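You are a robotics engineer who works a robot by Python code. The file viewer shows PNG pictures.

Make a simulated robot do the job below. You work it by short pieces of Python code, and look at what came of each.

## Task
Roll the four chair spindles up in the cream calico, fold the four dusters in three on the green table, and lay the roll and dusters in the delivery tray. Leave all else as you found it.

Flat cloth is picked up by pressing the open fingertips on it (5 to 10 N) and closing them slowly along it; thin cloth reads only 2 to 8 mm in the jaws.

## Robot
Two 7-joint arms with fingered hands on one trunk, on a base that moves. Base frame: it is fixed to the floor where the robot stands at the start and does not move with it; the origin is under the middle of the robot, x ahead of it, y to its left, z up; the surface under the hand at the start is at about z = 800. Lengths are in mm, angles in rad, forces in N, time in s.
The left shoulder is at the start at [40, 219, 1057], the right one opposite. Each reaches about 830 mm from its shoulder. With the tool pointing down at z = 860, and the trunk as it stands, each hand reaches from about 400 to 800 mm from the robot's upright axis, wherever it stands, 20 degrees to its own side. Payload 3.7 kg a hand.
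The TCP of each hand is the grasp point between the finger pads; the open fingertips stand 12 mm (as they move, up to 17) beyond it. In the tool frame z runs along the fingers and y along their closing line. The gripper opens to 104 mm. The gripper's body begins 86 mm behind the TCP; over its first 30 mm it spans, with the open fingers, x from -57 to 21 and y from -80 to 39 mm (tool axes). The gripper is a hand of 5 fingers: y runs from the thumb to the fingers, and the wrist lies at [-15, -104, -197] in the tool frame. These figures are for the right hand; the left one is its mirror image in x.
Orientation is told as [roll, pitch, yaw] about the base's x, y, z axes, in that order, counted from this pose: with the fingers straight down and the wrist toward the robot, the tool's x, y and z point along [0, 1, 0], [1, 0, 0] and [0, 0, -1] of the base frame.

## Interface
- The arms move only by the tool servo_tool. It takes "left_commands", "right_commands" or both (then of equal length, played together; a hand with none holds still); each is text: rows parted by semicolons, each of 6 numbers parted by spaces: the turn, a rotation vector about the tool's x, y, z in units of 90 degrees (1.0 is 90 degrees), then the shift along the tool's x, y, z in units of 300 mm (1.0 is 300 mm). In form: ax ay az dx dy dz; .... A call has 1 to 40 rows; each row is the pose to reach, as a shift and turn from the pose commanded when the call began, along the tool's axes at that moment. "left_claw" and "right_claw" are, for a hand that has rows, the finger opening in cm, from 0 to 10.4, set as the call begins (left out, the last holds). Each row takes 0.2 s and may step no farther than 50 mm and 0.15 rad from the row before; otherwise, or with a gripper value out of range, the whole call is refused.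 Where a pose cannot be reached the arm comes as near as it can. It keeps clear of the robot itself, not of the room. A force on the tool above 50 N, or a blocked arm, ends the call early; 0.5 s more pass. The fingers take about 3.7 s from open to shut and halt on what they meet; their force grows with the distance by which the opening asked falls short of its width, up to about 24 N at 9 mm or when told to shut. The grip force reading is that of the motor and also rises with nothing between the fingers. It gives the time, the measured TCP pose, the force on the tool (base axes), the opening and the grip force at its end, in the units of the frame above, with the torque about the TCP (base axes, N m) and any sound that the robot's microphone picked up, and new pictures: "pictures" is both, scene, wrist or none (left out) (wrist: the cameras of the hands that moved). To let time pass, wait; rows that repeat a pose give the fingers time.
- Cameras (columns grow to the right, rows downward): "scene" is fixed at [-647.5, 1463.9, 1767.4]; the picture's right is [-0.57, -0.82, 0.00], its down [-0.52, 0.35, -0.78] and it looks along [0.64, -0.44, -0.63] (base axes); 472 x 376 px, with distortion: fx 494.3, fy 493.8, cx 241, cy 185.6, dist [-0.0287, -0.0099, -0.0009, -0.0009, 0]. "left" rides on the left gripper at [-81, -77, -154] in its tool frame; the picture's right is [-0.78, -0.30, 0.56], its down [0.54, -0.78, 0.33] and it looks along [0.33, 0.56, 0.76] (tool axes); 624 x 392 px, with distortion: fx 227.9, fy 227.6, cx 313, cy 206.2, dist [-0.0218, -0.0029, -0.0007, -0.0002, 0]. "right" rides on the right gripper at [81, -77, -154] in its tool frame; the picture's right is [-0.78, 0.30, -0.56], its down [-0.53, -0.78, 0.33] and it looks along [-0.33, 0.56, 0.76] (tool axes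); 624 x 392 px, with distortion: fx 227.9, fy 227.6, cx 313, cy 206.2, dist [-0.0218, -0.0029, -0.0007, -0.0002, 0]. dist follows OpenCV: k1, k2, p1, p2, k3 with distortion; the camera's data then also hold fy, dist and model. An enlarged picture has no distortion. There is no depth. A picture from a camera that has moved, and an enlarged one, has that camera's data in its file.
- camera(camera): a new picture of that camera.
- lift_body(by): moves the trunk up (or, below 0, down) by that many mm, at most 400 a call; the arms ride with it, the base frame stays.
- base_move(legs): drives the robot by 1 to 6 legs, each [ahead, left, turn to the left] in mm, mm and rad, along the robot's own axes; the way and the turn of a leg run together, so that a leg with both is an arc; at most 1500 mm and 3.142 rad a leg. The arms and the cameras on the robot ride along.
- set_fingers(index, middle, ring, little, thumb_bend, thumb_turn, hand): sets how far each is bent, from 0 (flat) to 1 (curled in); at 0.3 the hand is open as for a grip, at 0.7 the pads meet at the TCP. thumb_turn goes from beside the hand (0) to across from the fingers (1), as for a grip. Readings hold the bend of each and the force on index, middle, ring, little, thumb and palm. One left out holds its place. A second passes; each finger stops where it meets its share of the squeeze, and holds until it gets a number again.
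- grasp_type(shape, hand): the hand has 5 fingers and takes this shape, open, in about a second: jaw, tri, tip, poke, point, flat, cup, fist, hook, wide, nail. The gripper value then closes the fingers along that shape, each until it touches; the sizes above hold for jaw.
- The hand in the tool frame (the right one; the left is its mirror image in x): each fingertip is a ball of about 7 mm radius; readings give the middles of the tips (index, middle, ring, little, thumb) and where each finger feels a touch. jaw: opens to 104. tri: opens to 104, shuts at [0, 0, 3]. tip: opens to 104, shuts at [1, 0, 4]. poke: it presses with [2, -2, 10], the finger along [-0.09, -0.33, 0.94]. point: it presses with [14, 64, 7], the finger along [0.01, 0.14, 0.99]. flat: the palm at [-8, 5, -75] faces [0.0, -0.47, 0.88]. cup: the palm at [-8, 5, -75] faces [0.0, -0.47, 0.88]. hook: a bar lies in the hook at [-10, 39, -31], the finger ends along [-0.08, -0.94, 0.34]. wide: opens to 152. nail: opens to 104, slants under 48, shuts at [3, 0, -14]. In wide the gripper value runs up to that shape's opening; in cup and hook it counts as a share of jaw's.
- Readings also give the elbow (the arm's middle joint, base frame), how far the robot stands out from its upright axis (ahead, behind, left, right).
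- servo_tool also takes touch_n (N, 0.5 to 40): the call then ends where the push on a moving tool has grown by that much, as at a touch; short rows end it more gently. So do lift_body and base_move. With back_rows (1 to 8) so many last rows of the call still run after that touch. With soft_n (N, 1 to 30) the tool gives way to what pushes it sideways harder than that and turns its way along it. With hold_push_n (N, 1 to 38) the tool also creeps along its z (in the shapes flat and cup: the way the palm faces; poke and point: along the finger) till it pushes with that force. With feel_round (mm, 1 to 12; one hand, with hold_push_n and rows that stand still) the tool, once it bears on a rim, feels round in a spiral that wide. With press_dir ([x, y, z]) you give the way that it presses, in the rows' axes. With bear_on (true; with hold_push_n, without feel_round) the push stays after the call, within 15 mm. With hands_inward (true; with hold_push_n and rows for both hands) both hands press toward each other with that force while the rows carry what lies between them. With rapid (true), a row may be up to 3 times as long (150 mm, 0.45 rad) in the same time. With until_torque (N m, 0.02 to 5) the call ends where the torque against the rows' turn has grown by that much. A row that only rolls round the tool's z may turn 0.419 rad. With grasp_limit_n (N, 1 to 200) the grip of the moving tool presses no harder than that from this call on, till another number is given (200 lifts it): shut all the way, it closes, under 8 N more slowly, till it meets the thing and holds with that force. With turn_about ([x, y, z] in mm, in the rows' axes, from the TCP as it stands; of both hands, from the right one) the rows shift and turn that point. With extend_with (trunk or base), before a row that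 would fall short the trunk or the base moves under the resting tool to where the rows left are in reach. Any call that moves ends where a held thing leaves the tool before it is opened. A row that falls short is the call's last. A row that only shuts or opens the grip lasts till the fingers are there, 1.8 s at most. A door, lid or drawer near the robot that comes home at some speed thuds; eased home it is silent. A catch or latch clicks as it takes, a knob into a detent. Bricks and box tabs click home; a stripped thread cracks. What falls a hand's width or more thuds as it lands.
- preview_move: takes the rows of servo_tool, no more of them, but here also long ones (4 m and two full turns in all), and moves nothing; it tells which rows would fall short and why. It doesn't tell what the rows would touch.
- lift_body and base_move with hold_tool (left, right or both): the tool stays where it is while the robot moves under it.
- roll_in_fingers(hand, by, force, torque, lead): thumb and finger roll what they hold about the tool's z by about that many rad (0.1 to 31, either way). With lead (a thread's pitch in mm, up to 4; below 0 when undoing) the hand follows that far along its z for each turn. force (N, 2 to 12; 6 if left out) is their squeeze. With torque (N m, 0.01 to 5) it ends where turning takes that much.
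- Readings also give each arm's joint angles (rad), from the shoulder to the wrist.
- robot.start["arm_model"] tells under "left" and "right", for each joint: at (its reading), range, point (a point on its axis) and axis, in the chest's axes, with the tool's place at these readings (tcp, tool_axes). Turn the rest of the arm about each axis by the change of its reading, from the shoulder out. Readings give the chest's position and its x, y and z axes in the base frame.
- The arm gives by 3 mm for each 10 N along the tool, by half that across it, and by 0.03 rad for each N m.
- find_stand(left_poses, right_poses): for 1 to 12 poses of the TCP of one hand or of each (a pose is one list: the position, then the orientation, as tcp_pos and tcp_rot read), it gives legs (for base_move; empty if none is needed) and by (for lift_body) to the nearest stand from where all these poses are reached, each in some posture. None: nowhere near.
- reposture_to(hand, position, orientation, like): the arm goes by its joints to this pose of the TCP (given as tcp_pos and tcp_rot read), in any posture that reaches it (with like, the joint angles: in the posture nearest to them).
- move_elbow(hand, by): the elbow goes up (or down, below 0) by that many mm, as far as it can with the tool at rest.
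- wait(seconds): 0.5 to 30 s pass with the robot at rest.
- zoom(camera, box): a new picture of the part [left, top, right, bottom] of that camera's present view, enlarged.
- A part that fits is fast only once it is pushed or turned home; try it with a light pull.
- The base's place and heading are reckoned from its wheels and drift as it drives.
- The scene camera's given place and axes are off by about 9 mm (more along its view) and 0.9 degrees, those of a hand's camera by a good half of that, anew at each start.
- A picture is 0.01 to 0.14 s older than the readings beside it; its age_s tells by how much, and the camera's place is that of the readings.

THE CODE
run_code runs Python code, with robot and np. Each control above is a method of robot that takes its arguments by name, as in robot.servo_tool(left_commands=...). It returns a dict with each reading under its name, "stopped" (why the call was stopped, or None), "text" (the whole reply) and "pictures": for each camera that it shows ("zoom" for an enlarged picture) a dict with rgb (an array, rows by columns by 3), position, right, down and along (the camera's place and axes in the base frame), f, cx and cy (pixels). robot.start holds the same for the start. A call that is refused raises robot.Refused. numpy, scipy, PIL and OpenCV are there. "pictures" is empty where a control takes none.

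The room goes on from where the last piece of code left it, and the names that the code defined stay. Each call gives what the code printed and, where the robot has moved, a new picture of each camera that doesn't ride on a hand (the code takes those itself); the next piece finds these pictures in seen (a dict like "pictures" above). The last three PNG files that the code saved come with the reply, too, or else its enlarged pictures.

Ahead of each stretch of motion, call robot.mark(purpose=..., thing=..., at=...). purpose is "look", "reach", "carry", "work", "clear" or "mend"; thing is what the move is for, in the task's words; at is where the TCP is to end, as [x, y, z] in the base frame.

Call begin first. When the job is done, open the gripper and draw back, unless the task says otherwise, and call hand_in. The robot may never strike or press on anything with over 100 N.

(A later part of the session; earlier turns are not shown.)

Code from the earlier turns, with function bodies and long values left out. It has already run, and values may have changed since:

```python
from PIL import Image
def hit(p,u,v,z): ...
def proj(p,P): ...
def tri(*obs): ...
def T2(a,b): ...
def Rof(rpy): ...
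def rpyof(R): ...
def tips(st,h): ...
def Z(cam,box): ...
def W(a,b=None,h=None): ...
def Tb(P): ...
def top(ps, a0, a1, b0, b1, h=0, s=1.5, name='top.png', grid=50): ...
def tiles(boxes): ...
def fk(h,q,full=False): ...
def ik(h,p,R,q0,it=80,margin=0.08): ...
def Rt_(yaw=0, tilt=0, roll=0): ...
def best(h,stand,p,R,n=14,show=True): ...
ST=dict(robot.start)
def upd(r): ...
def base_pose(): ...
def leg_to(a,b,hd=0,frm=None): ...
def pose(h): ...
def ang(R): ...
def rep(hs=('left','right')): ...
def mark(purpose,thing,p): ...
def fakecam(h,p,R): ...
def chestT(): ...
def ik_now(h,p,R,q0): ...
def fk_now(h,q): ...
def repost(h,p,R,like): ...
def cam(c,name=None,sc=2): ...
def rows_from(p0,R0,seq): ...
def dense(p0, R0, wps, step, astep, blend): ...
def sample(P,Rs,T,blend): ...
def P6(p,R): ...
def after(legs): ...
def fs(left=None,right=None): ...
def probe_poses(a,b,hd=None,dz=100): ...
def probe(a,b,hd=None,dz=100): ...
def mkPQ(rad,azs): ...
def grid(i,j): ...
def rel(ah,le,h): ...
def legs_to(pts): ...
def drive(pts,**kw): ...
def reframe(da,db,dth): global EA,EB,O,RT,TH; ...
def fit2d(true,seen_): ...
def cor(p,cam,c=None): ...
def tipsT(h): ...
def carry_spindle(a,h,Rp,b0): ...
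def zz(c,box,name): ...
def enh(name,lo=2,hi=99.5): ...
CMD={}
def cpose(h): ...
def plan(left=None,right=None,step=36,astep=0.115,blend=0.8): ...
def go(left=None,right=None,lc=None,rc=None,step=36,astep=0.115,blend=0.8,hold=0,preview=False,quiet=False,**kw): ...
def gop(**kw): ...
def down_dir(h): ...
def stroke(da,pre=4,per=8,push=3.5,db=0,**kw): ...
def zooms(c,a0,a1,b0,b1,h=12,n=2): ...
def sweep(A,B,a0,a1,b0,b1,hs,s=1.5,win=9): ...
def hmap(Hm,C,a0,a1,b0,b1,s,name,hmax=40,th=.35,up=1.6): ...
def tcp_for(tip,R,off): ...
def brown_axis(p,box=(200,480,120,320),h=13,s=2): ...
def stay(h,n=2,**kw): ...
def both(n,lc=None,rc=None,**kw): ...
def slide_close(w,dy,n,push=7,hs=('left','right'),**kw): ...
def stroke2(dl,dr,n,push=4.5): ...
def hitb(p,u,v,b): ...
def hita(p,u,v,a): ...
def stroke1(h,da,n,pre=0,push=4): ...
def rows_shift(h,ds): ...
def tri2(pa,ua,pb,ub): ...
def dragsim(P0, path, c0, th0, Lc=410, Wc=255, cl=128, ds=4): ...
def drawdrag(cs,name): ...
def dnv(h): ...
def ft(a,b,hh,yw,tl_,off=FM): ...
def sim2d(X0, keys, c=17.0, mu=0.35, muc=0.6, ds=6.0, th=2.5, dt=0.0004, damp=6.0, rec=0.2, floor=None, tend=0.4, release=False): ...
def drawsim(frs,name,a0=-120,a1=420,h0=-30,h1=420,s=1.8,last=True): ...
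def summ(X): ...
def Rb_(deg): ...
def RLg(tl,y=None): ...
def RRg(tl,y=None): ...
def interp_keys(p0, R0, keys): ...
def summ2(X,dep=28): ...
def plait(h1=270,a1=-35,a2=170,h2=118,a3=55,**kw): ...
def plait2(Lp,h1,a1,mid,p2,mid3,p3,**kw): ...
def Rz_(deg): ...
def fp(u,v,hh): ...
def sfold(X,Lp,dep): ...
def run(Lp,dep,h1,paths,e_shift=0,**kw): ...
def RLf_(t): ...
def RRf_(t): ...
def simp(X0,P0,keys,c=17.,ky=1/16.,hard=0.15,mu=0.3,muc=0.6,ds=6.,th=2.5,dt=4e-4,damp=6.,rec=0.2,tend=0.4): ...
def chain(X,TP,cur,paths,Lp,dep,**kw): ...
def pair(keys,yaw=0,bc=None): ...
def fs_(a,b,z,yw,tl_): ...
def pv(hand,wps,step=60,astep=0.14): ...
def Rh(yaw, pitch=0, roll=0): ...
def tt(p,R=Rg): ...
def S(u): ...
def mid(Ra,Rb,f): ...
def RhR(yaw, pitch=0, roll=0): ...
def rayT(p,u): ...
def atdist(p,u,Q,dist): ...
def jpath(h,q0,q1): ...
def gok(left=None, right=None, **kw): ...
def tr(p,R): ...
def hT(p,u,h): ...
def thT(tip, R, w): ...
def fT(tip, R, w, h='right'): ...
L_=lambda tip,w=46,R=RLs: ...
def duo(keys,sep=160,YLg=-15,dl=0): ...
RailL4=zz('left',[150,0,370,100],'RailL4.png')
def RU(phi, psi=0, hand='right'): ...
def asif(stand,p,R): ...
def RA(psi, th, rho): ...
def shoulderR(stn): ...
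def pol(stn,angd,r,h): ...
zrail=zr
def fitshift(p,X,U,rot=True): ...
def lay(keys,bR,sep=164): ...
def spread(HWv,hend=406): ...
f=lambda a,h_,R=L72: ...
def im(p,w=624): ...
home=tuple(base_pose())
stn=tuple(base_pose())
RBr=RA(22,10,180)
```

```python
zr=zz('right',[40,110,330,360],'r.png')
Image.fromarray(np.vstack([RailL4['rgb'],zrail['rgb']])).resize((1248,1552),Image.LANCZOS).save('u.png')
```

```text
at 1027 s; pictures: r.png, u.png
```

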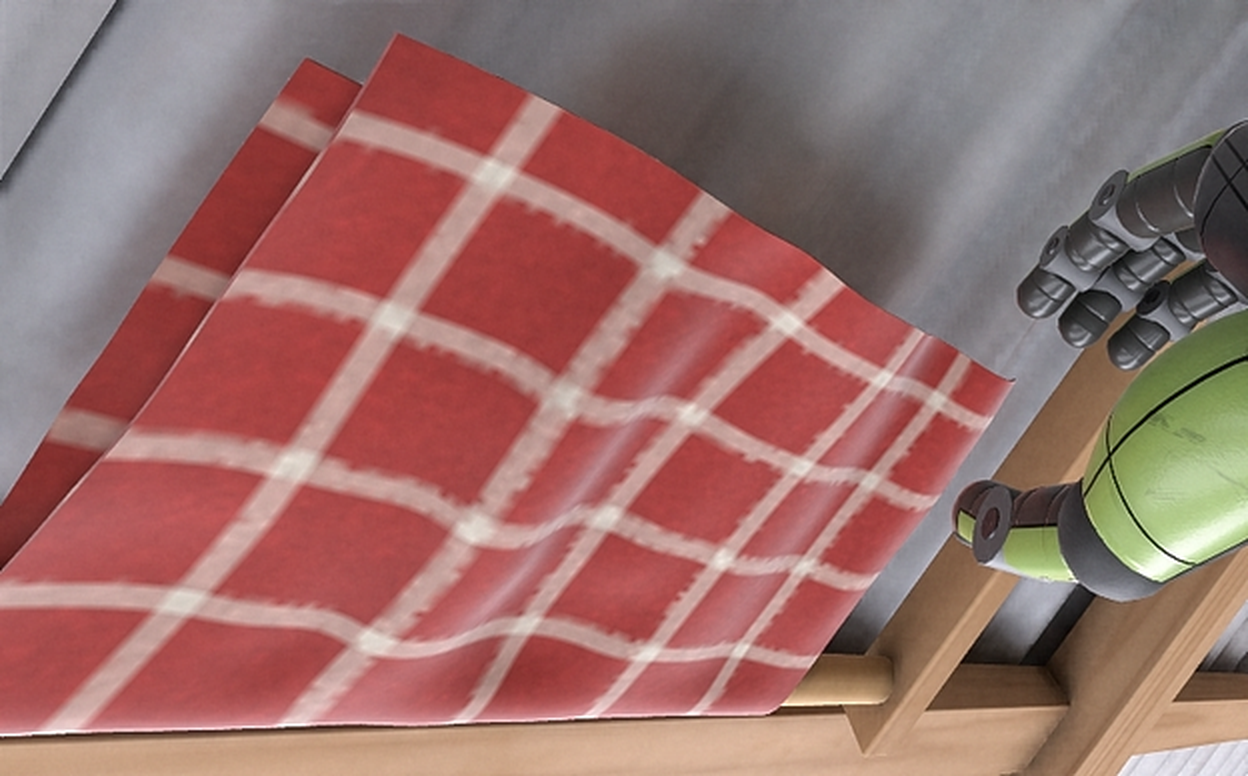

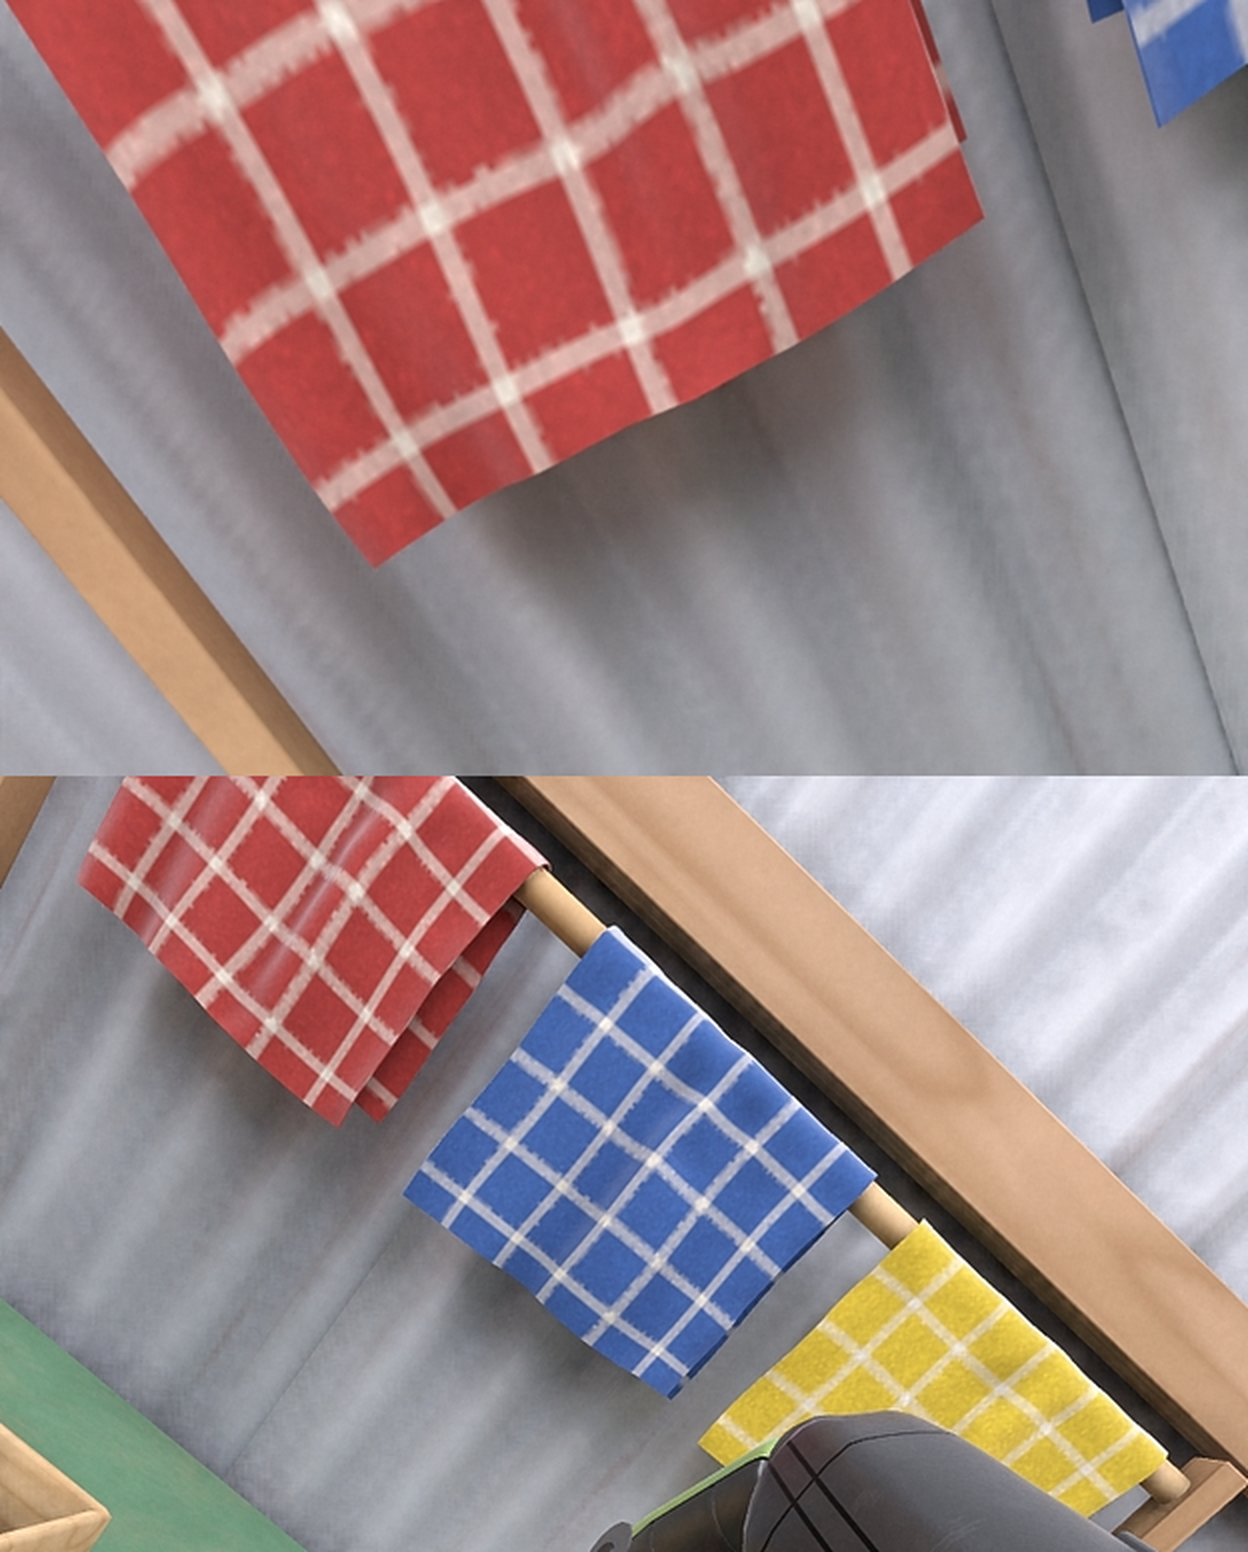

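```python
names=['cornerL','s5c1','s4c1','s3c1','s2c1','s1c1','cornerR','s5c2','s4c2','s3c2','s2c2','s1c2','s4c3']
A_=[(375,568),(406,443),(507,391),(631,330),(757,263),(873,192),(984,218),(318,283),(432,218),(565,155),(680,70),(806,12),(338,20)]
B_=[(78,103),(133,108),(170,147),(222,200),(271,249),(326,301),(339,352),(176,45),(216,89),(271,148),(313,184),(366,238),(262,24)]
U_=np.array([(1015,380),(938,401),(882,381),(789,322),(664,266),(495,175),(398,33),(869,483),(802,469),(690,415),(563,400),(391,319),(724,560)])/2
XR=[]
for n_,a_,b_ in zip(names,A_,B_):
    x,e=tri2(RailL4,a_,zrail,b_);XR.append(x)
XR=np.array(XR,float);print(XR.T)
x,res,tf=fitshift(zr,XR,U_);print(x.round(1),res.T);print(tf(XR[:3]).round(1))
s_=shoulderR(base_pose());T=tf(XR[1:2])[0];print('dist',np.linalg.norm(T[:2]-s_),np.degrees(np.arctan2(*(T[:2]-s_)[::-1])))
```

```text
[[545. 546. 538. 541. 539. 550. 544. 550. 540. 548. 537. 549. 542.]
 [852. 821. 784. 742. 699. 657. 630. 818. 778. 736. 696. 656. 774.]
 [276. 297. 294. 290. 288. 287. 267. 341. 337. 334. 333. 331. 382.]]
[ 11.9 -43.8  -2.8  -2.8] [[-0.7 -0.3  0.5  0.5  1.1 -0.4  0.3 -0.8 -0.5  1.   0.8 -0.7 -2.1]
 [ 2.7  0.9 -0.9  1.3 -0.3 -1.7  0.3 -0.6 -0.6  1.5 -0.9 -0.3  1.3]]
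[[562.3 808.  273.2]
 [561.8 777.  294.2]
 [552.  740.5 291.2]]
dist 840.0343548235616 23.557217195180133
at 1027 s; pictures: none, as the robot has not moved
```

```python
M=np.array([560,768,293.]); u_=np.r_[(M[:2]-s_)/np.linalg.norm(M[:2]-s_),0]; rM=np.linalg.norm(M[:2]-s_); print(rM,u_)
for yaw,pit in ((22,6),(20,12),(16,10)):
    for back in (14,10,6,2):
        R_=RA(yaw,pit,180); p=M-u_*back
        t=pv('right',[(p-[0,0,12],R_),(p+[0,0,6],R_)],step=30)
        tips=[p+R_@np.array([x,7+95/2,z]) for x,z in ((6,3),(-11,4),(-28,0))]
        print(yaw,pit,back,t[:110],[ (np.round(q-M)[[0,2]]).tolist() for q in tips])
```

```text
834.8183141160836 [0.92024675 0.39133863 0.        ]
22 6 14 4 rows every row is in reach [[20.0, -44.0], [14.0, -43.0], [5.0, -45.0]]
22 6 10 4 rows every row is in reach [[24.0, -44.0], [18.0, -43.0], [9.0, -45.0]]
22 6 6 4 rows every row is in reach [[27.0, -44.0], [22.0, -43.0], [12.0, -45.0]]
22 6 2 5 rows every row is in reach [[31.0, -44.0], [25.0, -43.0], [16.0, -45.0]]
20 12 14 4 rows every row is in reach [[24.0, -40.0], [19.0, -39.0], [10.0, -42.0]]
20 12 10 4 rows every row is in reach [[28.0, -40.0], [23.0, -39.0], [14.0, -42.0]]
20 12 6 4 rows every row is in reach [[32.0, -40.0], [27.0, -39.0], [18.0, -42.0]]
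20 12 2 5 rows right hand would fall short: row 4, 5 (row 4: the arm is stretched; short by 4.0 mm and 0.0 rad; no cle [[35.0, -40.0], [30.0, -39.0], [22.0, -42.0]]
16 10 14 4 rows every row is in reach [[23.0, -41.0], [19.0, -40.0], [12.0, -43.0]]
16 10 10 4 rows every row is in reach [[27.0, -41.0], [23.0, -40.0], [15.0, -43.0]]
16 10 6 4 rows every row is in reach [[31.0, -41.0], [27.0, -40.0], [19.0, -43.0]]
16 10 2 5 rows right hand would fall short: row 4, 5 (row 4: the arm is stretched; short by 5.0 mm and 0.0 rad; no cle [[34.0, -41.0], [30.0, -40.0], [23.0, -43.0]]
at 1027 s; pictures: scene
```

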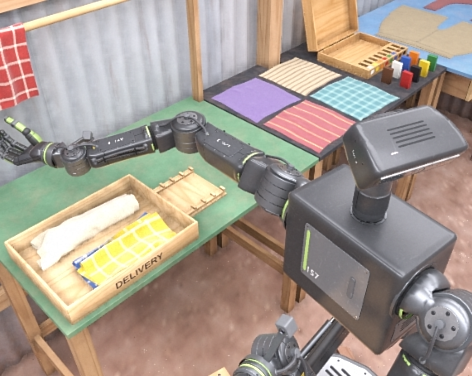

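```python
RBr=RA(17,10,180); Pr=M-u_*7.5
mark('reach','red duster',Pr)
r=gok(right=[(3,(Pr[0]-10,Pr[1]-4,268),RBr),(2,(Pr[0],Pr[1],278),RBr),(2,(Pr[0],Pr[1],298),RBr)],rc=62)
print(tipsT('right').round(0))
pR=cam('right','r.png'); zr=zz('right',[220,160,420,300],'l.png')
```

```text
7 rows ['every row is in reach']
t 1029.3 stopped None base [-430.9  440.5   79.9] chest 1050.0
  right [554.7 765.3 297.1] [  17.2  -52.  -179.7] F [-3.6  3.6  1.7] w 62.1 gf 0.1 ff [0.0, 0.0, 0.0, 0.0, 0.1, 0.1] q [ 1.7   1.05 -2.09  0.27  0.2  -0.3  -1.36]
Traceback (most recent call last):
  File "code400", line 4, in <module>
    print(tipsT('right').round(0))
          ~~~~~^^^^^^^^^
  File "code36", line 2, in tipsT
    def tipsT(h): return Tb(tips(ST,h))
                            ~~~~^^^^^^
TypeError: 'list' object is not callable
at 1029 s; pictures: scene
```

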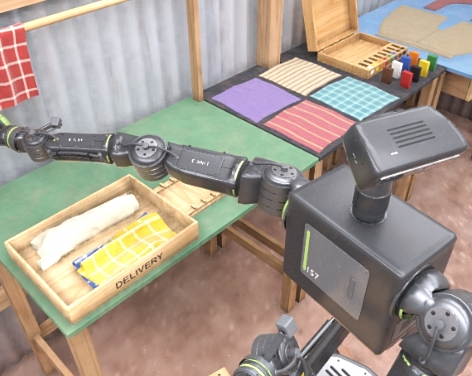

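```python
print([ (k,v) for k,v in ST.items() if 'tip' in k and k.startswith('right')])
pR=cam('right','r.png'); zr=zz('right',[220,160,420,300],'l.png')
```

```text
[('right_fingertips', [[5.9, 38.3, 3.8], [-11.1, 38.5, 3.7], [-28.5, 38.0, -0.1], [-42.6, 41.4, -11.8], [0.1, -39.0, 3.5]])]
at 1029 s; pictures: r.png, l.png
```

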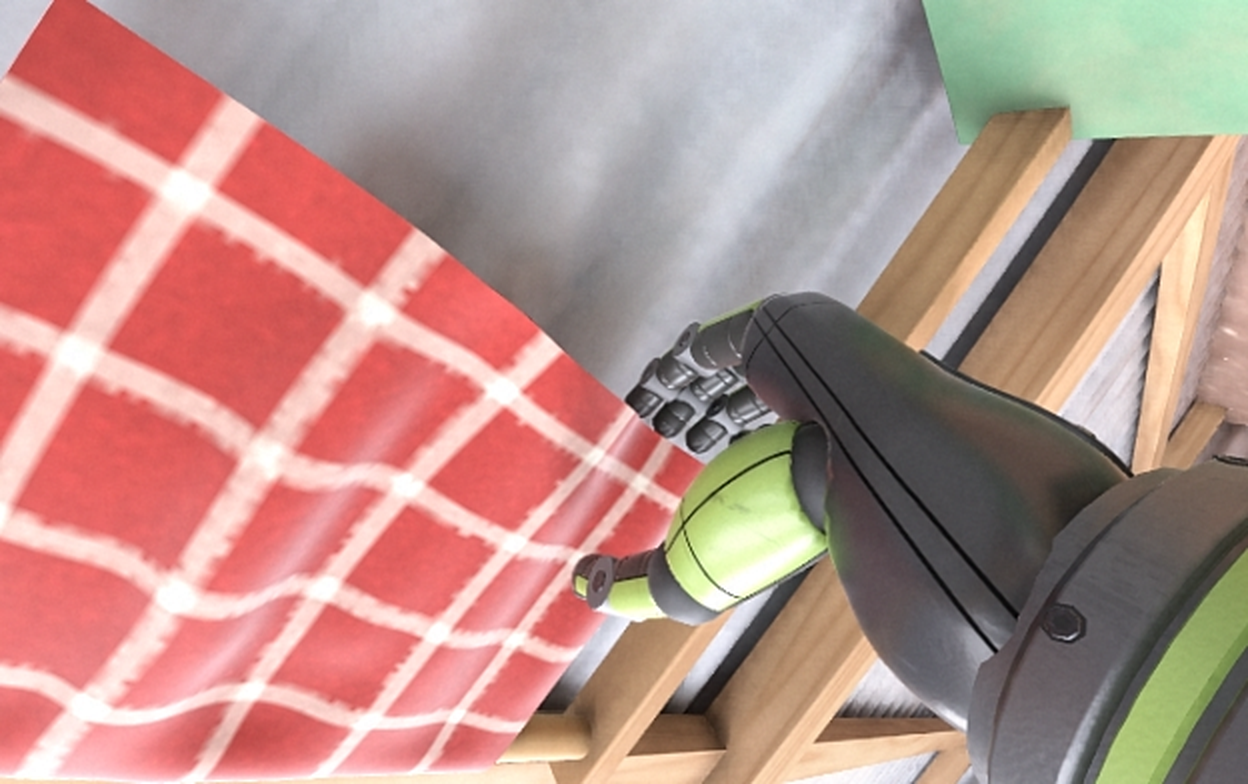

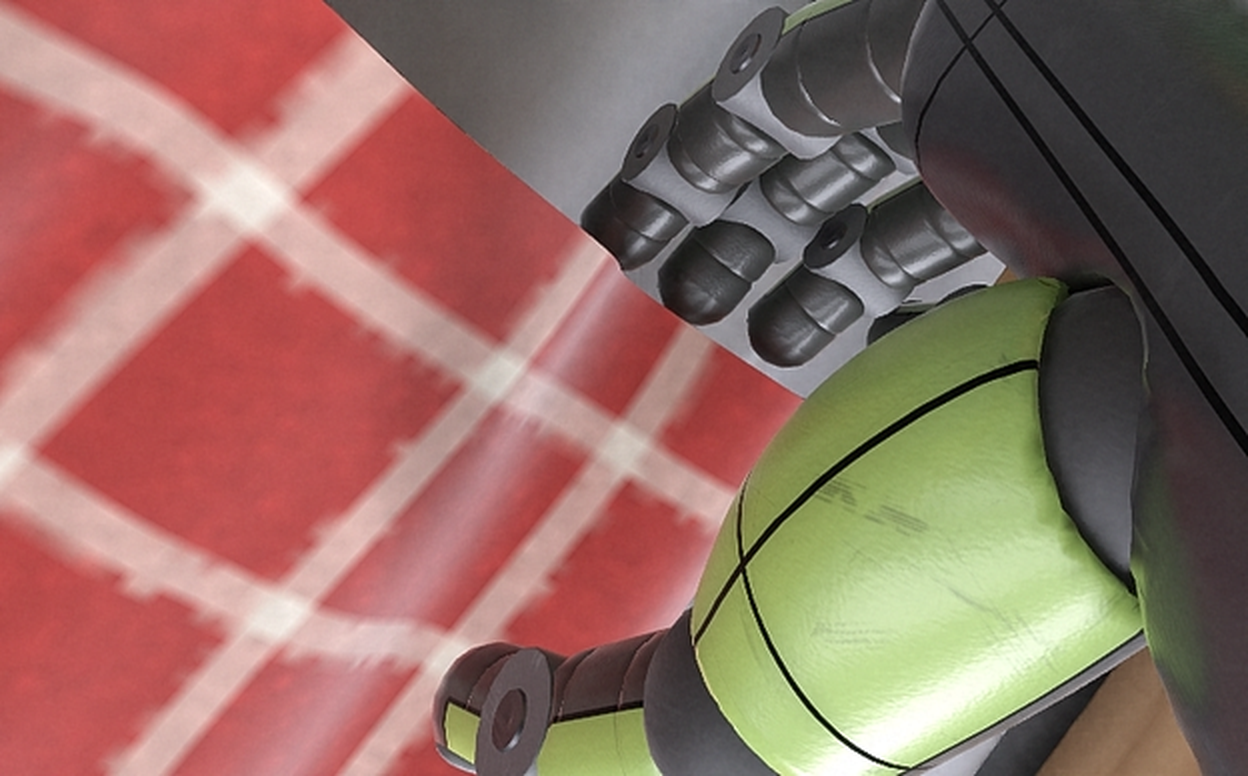

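```python
def tips(S,h):
    R=Rof(S[h+'_tcp_rot']); return np.array(S[h+'_tcp_pos'])+np.array(S[h+'_fingertips'])@R.T
print(tipsT('right').round(0))
idx=[1,2,3,4,5,8,9,10,11,12]
U2=np.array([(642,483),(597,456),(504,392),(372,311),(186,189),(516,543),(406,484),(267,457),(74,353),(438,634)])/2
x,res,tf2=fitshift(pR,XR[idx],U2);print(x.round(1),res.T);print(tf2(XR[:3]).round(1))
for u in ((592,238),(695,332),(800,397)): print([hita(zr,u[0]/2,u[1]/2,a).round(0).tolist() for a in (552,562)])
```

```text
[[582. 768. 269.]
 [577. 784. 269.]
 [569. 799. 267.]
 [558. 811. 257.]
 [534. 759. 330.]]
[ 12.5 -42.4  -1.1  -2.9] [[-0.3 -1.   1.   1.5 -0.  -0.8  0.7 -0.9  0.4 -1.1]
 [ 0.6 -0.2 -0.  -0.2 -0.7 -0.1  2.  -0.9  0.7  0.2]]
[[563.5 809.3 274.9]
 [563.  778.3 295.9]
 [553.1 741.7 292.9]]
[[552.0, 741.0, 271.0], [562.0, 748.0, 271.0]]
[[552.0, 765.0, 274.0], [562.0, 774.0, 274.0]]
[[552.0, 791.0, 273.0], [562.0, 802.0, 273.0]]
at 1029 s; pictures: none, as the robot has not moved
```

```python
r=gok(right=[(1,(Pr[0],Pr[1],307),RBr),(3,(Pr[0],Pr[1],307),RBr),(5,(Pr[0],Pr[1],300),RBr),(4,(Pr[0],Pr[1],300),RBr)],rc=0,grasp_limit_n=12)
print(tipsT('right').round(0))
pR=cam('right','r.png'); zr=zz('right',[220,160,420,300],'l.png')
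```

```text
13 rows ['every row is in reach']
t 1032.4 stopped None base [-430.9  440.5   79.9] chest 1050.0
  right [554.6 765.7 298.9] [  17.1  -52.  -179.7] F [-3.4  3.5  1.9] w 0.0 gf 12.3 ff [0.0, 0.1, 0.0, 0.0, 0.1, 0.1] q [ 1.7   1.04 -2.08  0.26  0.21 -0.3  -1.37]
[[561. 762. 300.]
 [558. 777. 299.]
 [546. 792. 299.]
 [533. 804. 291.]
 [551. 765. 310.]]
at 1033 s; pictures: scene, r.png, l.png
```

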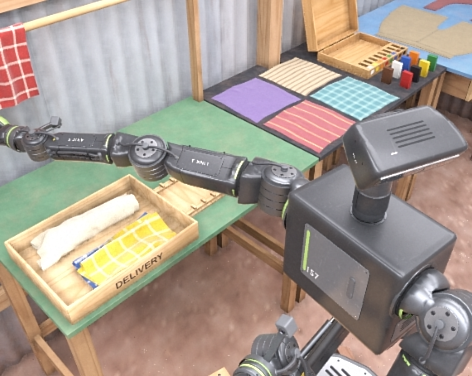

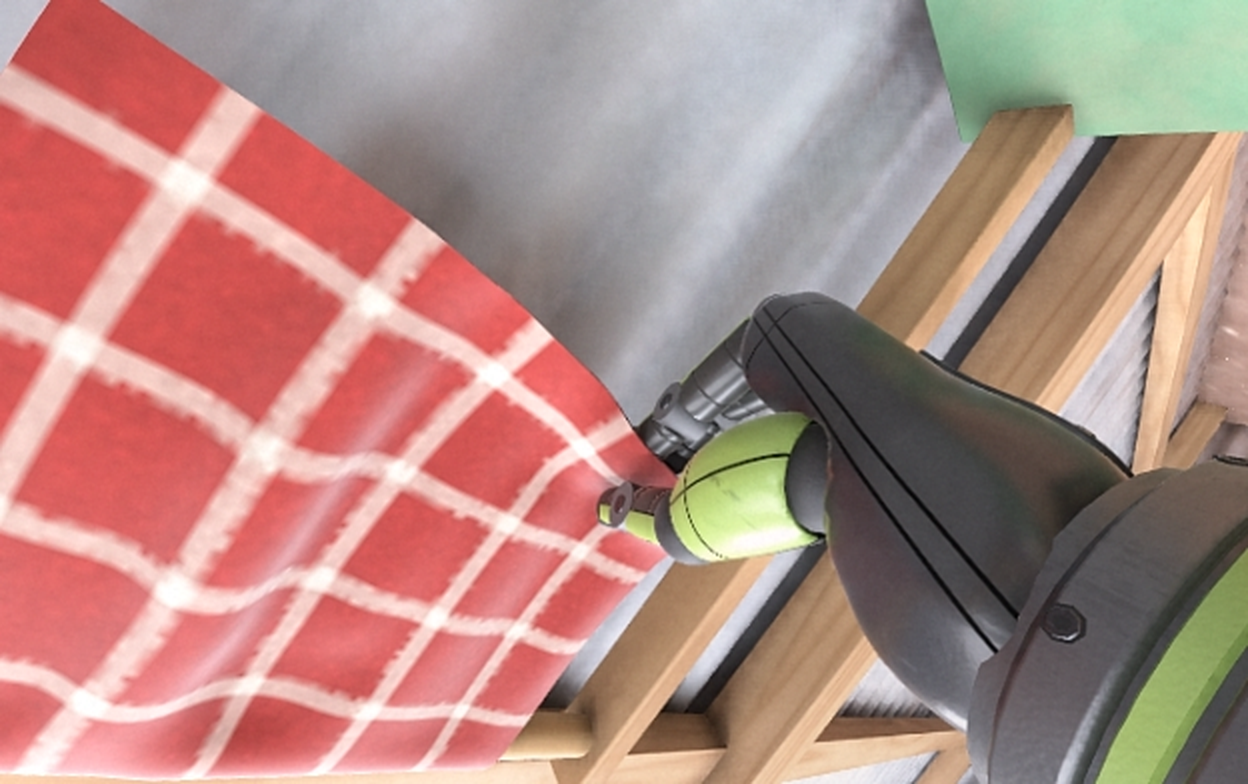

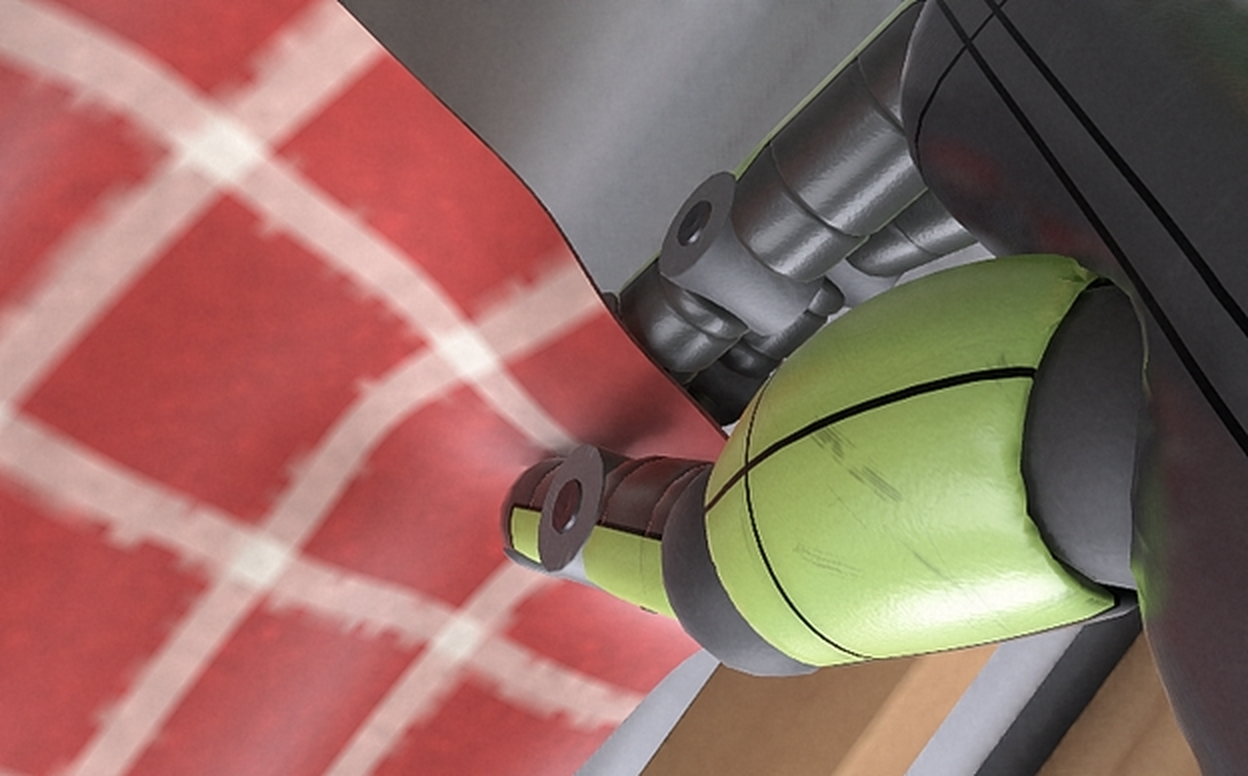

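```python
pe,Re=asif(home,(140,300,520),RA(-3,0,60))
mark('carry','red duster',(235,740,535))
r=gok(right=[(5,(450,722,362),RA(20,12,168)),(7,(340,690,470),RA(22,10,115)),(7,(232,740,535),RA(36,2,60))])
pR=cam('right','r.png')
```

```text
20 rows ['every row is in reach']
t 1037.6 stopped None base [-430.9  440.5   79.9] chest 1050.7
  right [231.9 739.6 534.5] [ 95.3  27.2 -76.7] F [-2.2  2.4  0.9] w 0.0 gf 11.7 ff [0.0, 0.1, 0.0, 0.0, 0.1, 0.0] q [ 2.54  1.41 -1.59  1.76  0.68 -1.24 -0.38]
at 1038 s; pictures: scene, r.png
```

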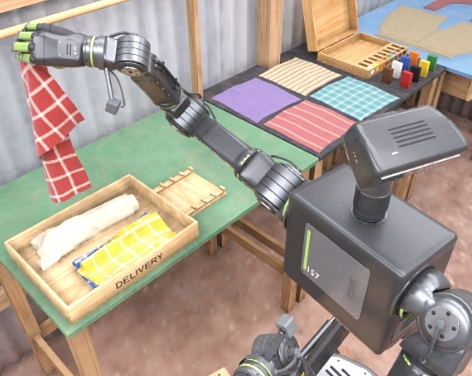

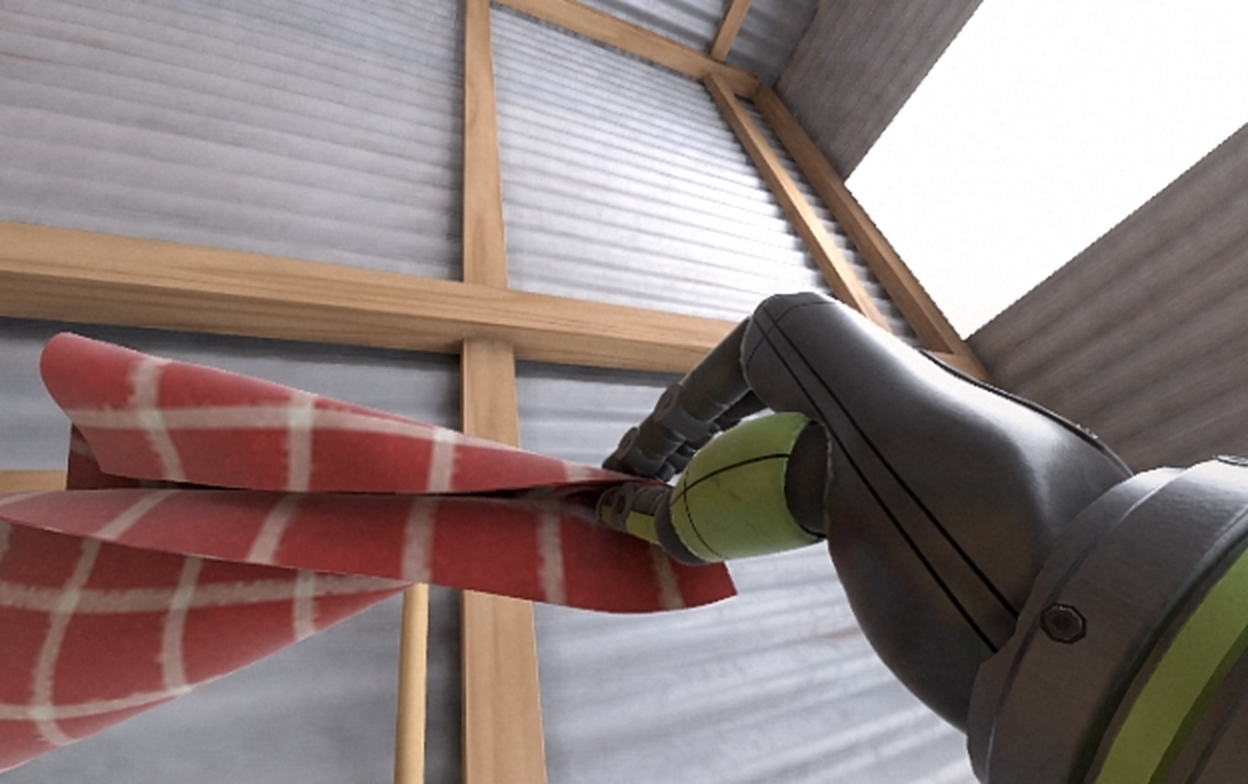

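```python
mark('carry','red duster',pe)
r=gok(right=[(7,pol(stn,60,560,530),RA(57,0,60)),(8,pe,Re)])
if r is not None and not r['stopped']:
    mark('carry','red duster',(140,300,520))
    r=drive([(-502,440,80),(-502,440,-8.7),(-447,440,-8.7)]); CMD.clear(); rep()
pL=cam('left','l.png'); pR=cam('right','r.png')
zs=zz('scene',[160,10,280,160],'s.png')
```

```text
15 rows ['every row is in reach']
t 1042.1 stopped None base [-430.9  440.5   79.9] chest 1050.1
  right [-251.1 1020.1  520.1] [142.1  26.1 -75. ] F [-0.6  0.6  2.2] w 0.0 gf 12.0 ff [0.0, 0.0, 0.0, 0.0, 0.1, 0.0] q [ 2.27  0.48 -1.58  1.59  0.74 -1.    0.22]
drive 6.1 s None [-450.1  441.7   -6.5]
t 1048.2 stopped None base [-450.1  441.7   -6.5] chest 1050.2
  left [ 70.6 476.2 294.3] [  62.     0.  -107.9] F [ 0.6 -0.5  3.6] w 44.1 gf 0.1 ff [0.0, 0.0, 0.0, 0.0, 0.1, 0.0] q [ 0.56  0.07 -0.68  2.23 -0.94 -1.32  2.41]
  right [139.9 294.5 520. ] [ 54.9  26.2 -74.8] F [0.3 0.6 2.1] w 0.0 gf 11.9 ff [0.2, 0.0, 0.1, 0.0, 0.0, 0.0] q [ 2.27  0.48 -1.58  1.59  0.73 -1.01  0.23]
at 1050 s; pictures: scene, l.png, r.png, s.png
```

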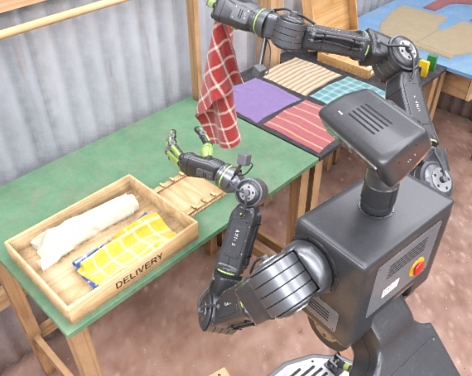

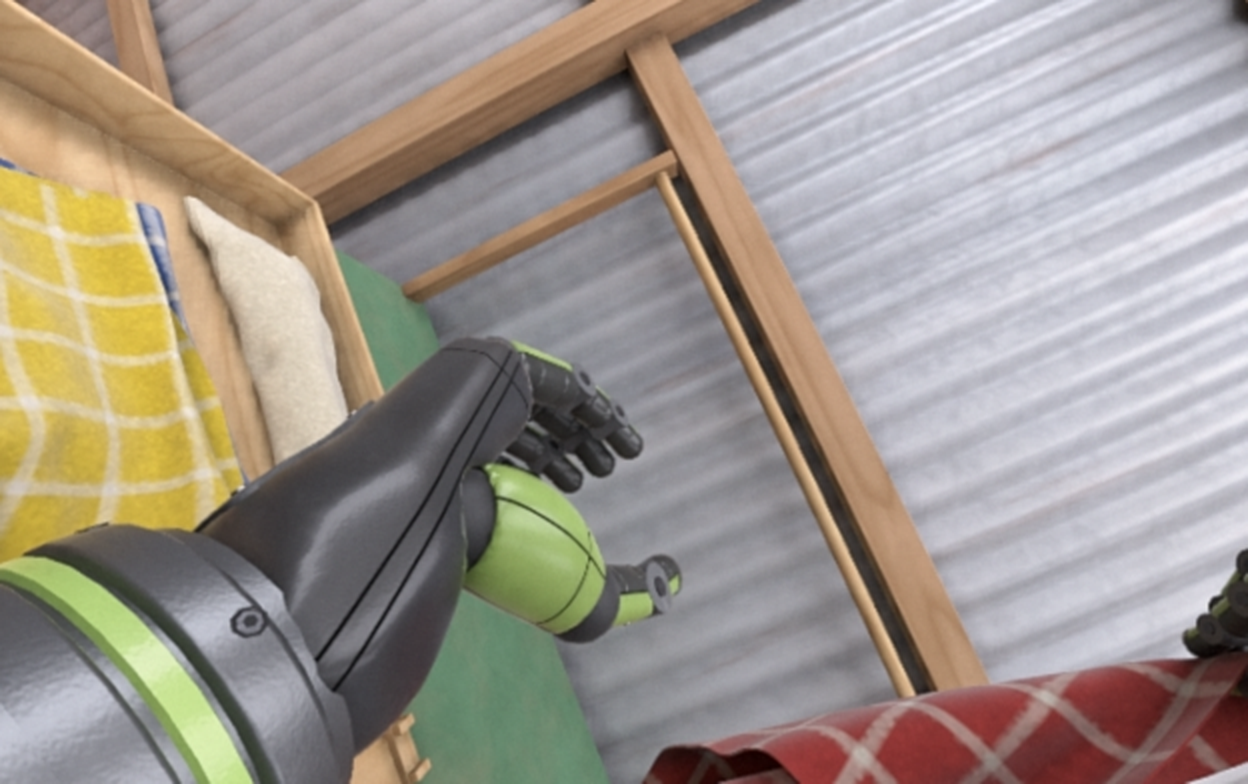

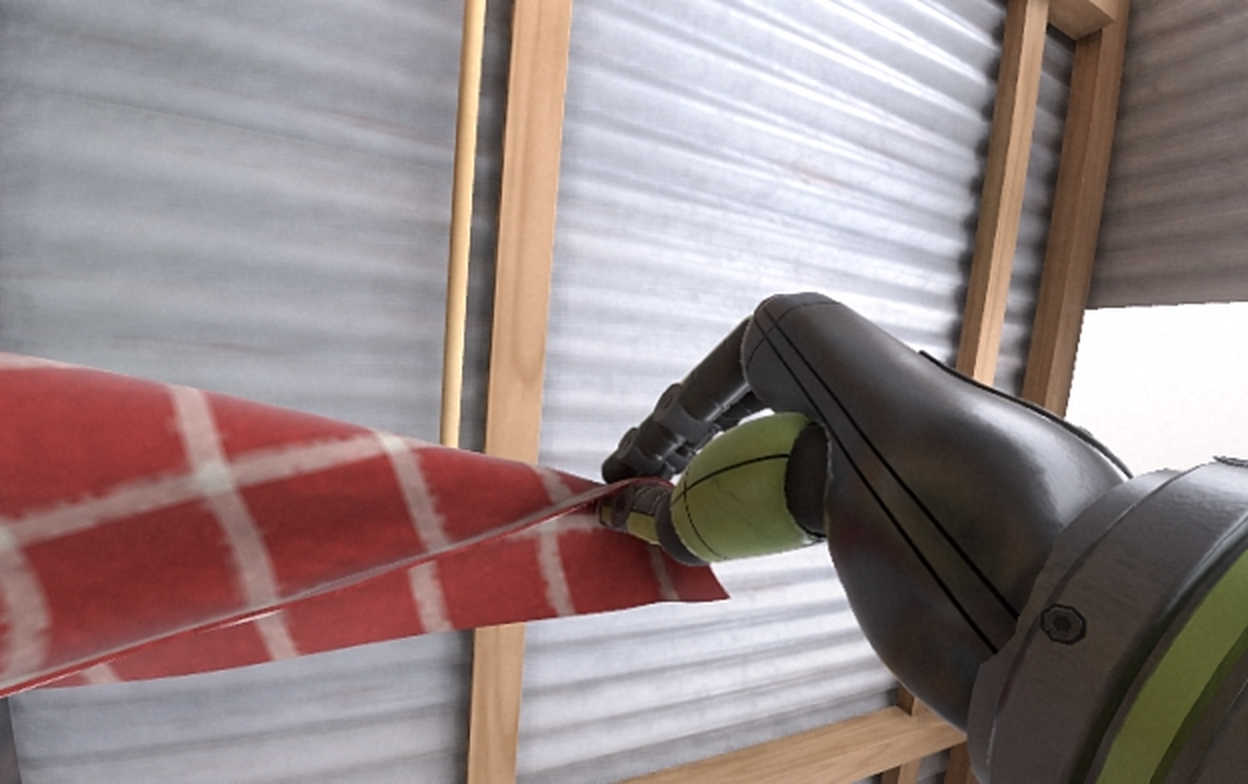

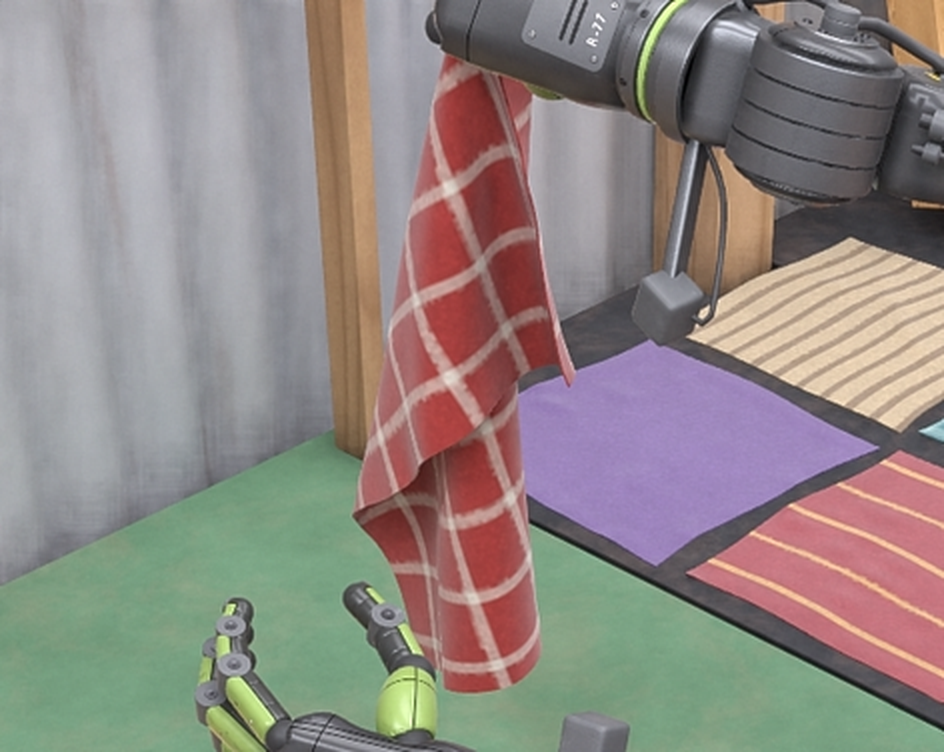

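```python
print('tray corner',hT(pL,(317,204),60))
trayL=pL
upd(robot.wait(seconds=1.0))
pL=cam('left','l.png'); pR=cam('right','r.png')
zs=zz('scene',[175,10,285,160],'s.png')
```

```text
tray corner [332. 915.  60.]
at 1054 s; pictures: scene, l.png, r.png, s.png
```

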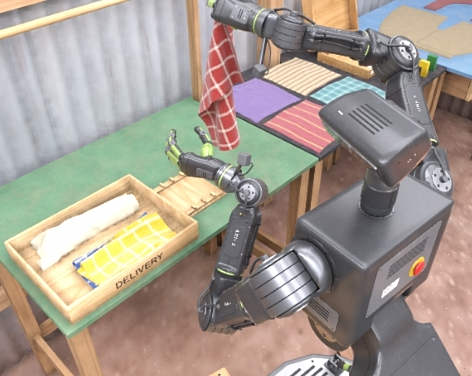

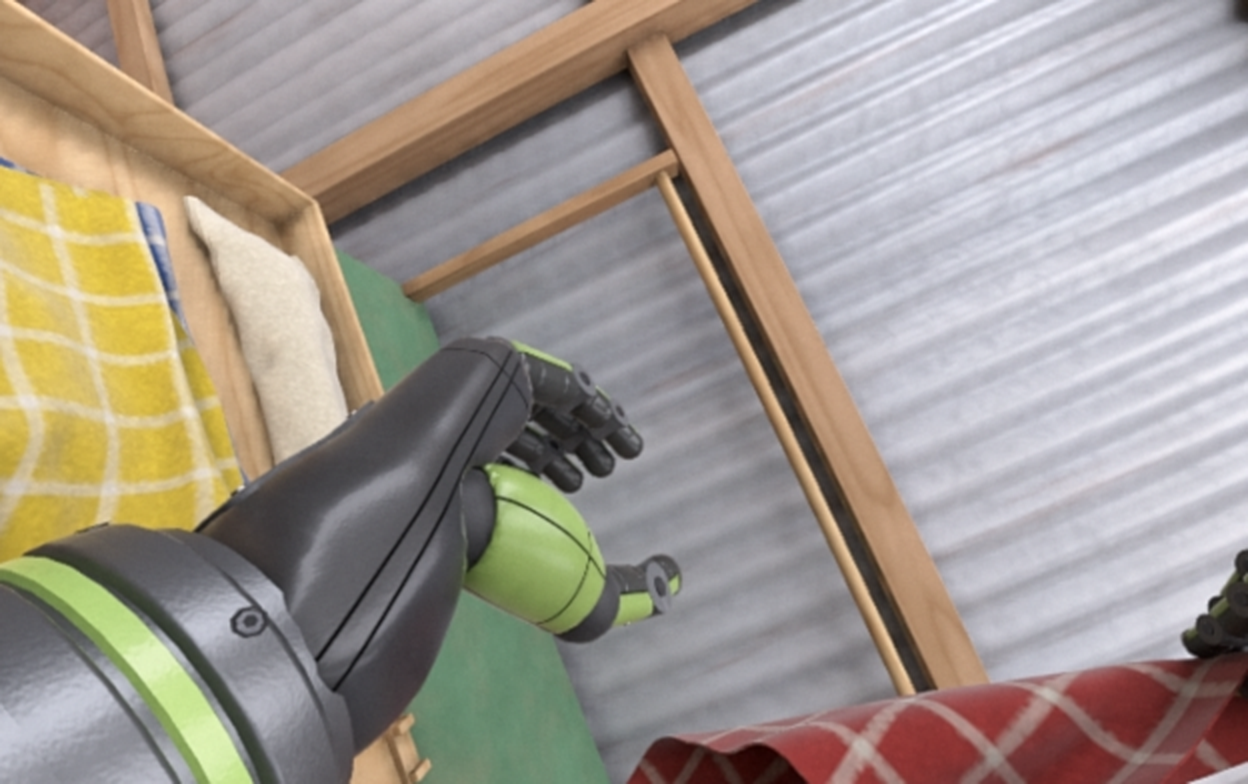

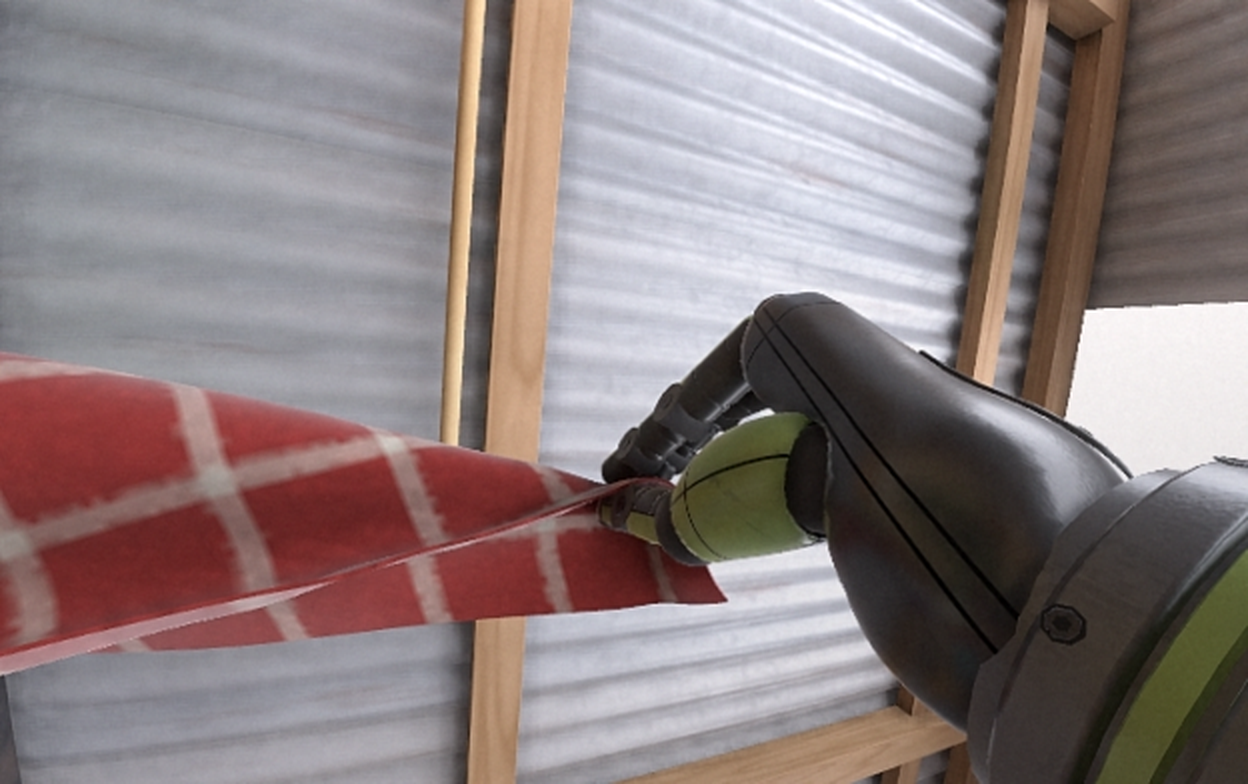

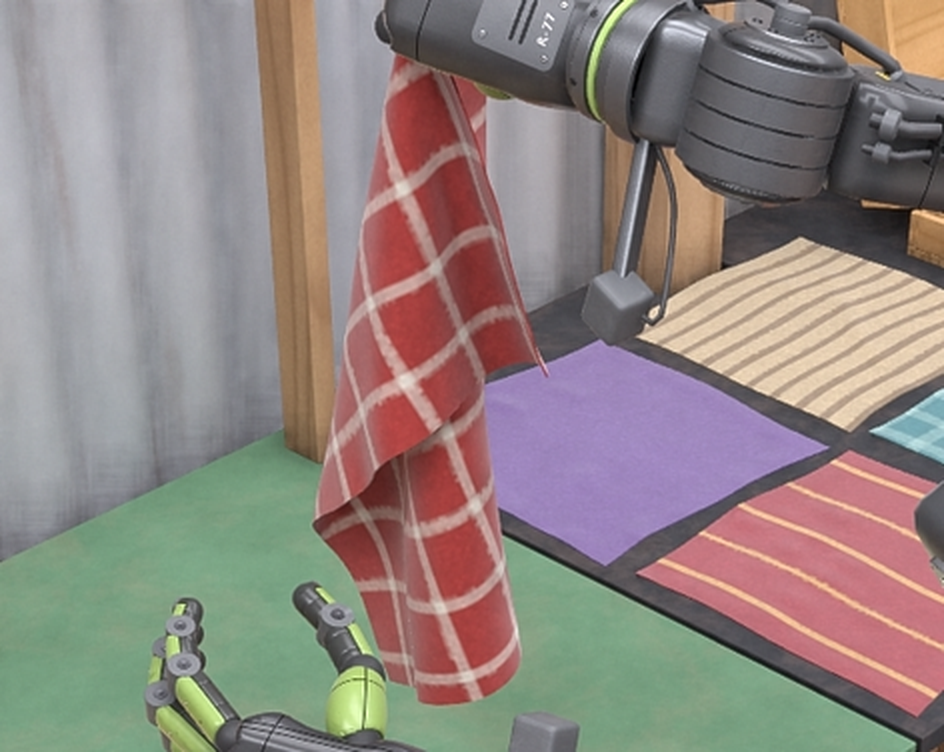

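```python
zr=zz('right',[0,180,300,368],'r.png'); zs=zz('scene',[185,15,265,115],'s.png')
print(Tb(zr['position']).round(0))
```

```text
[-25. 343. 452.]
at 1054 s; pictures: r.png, s.png
```

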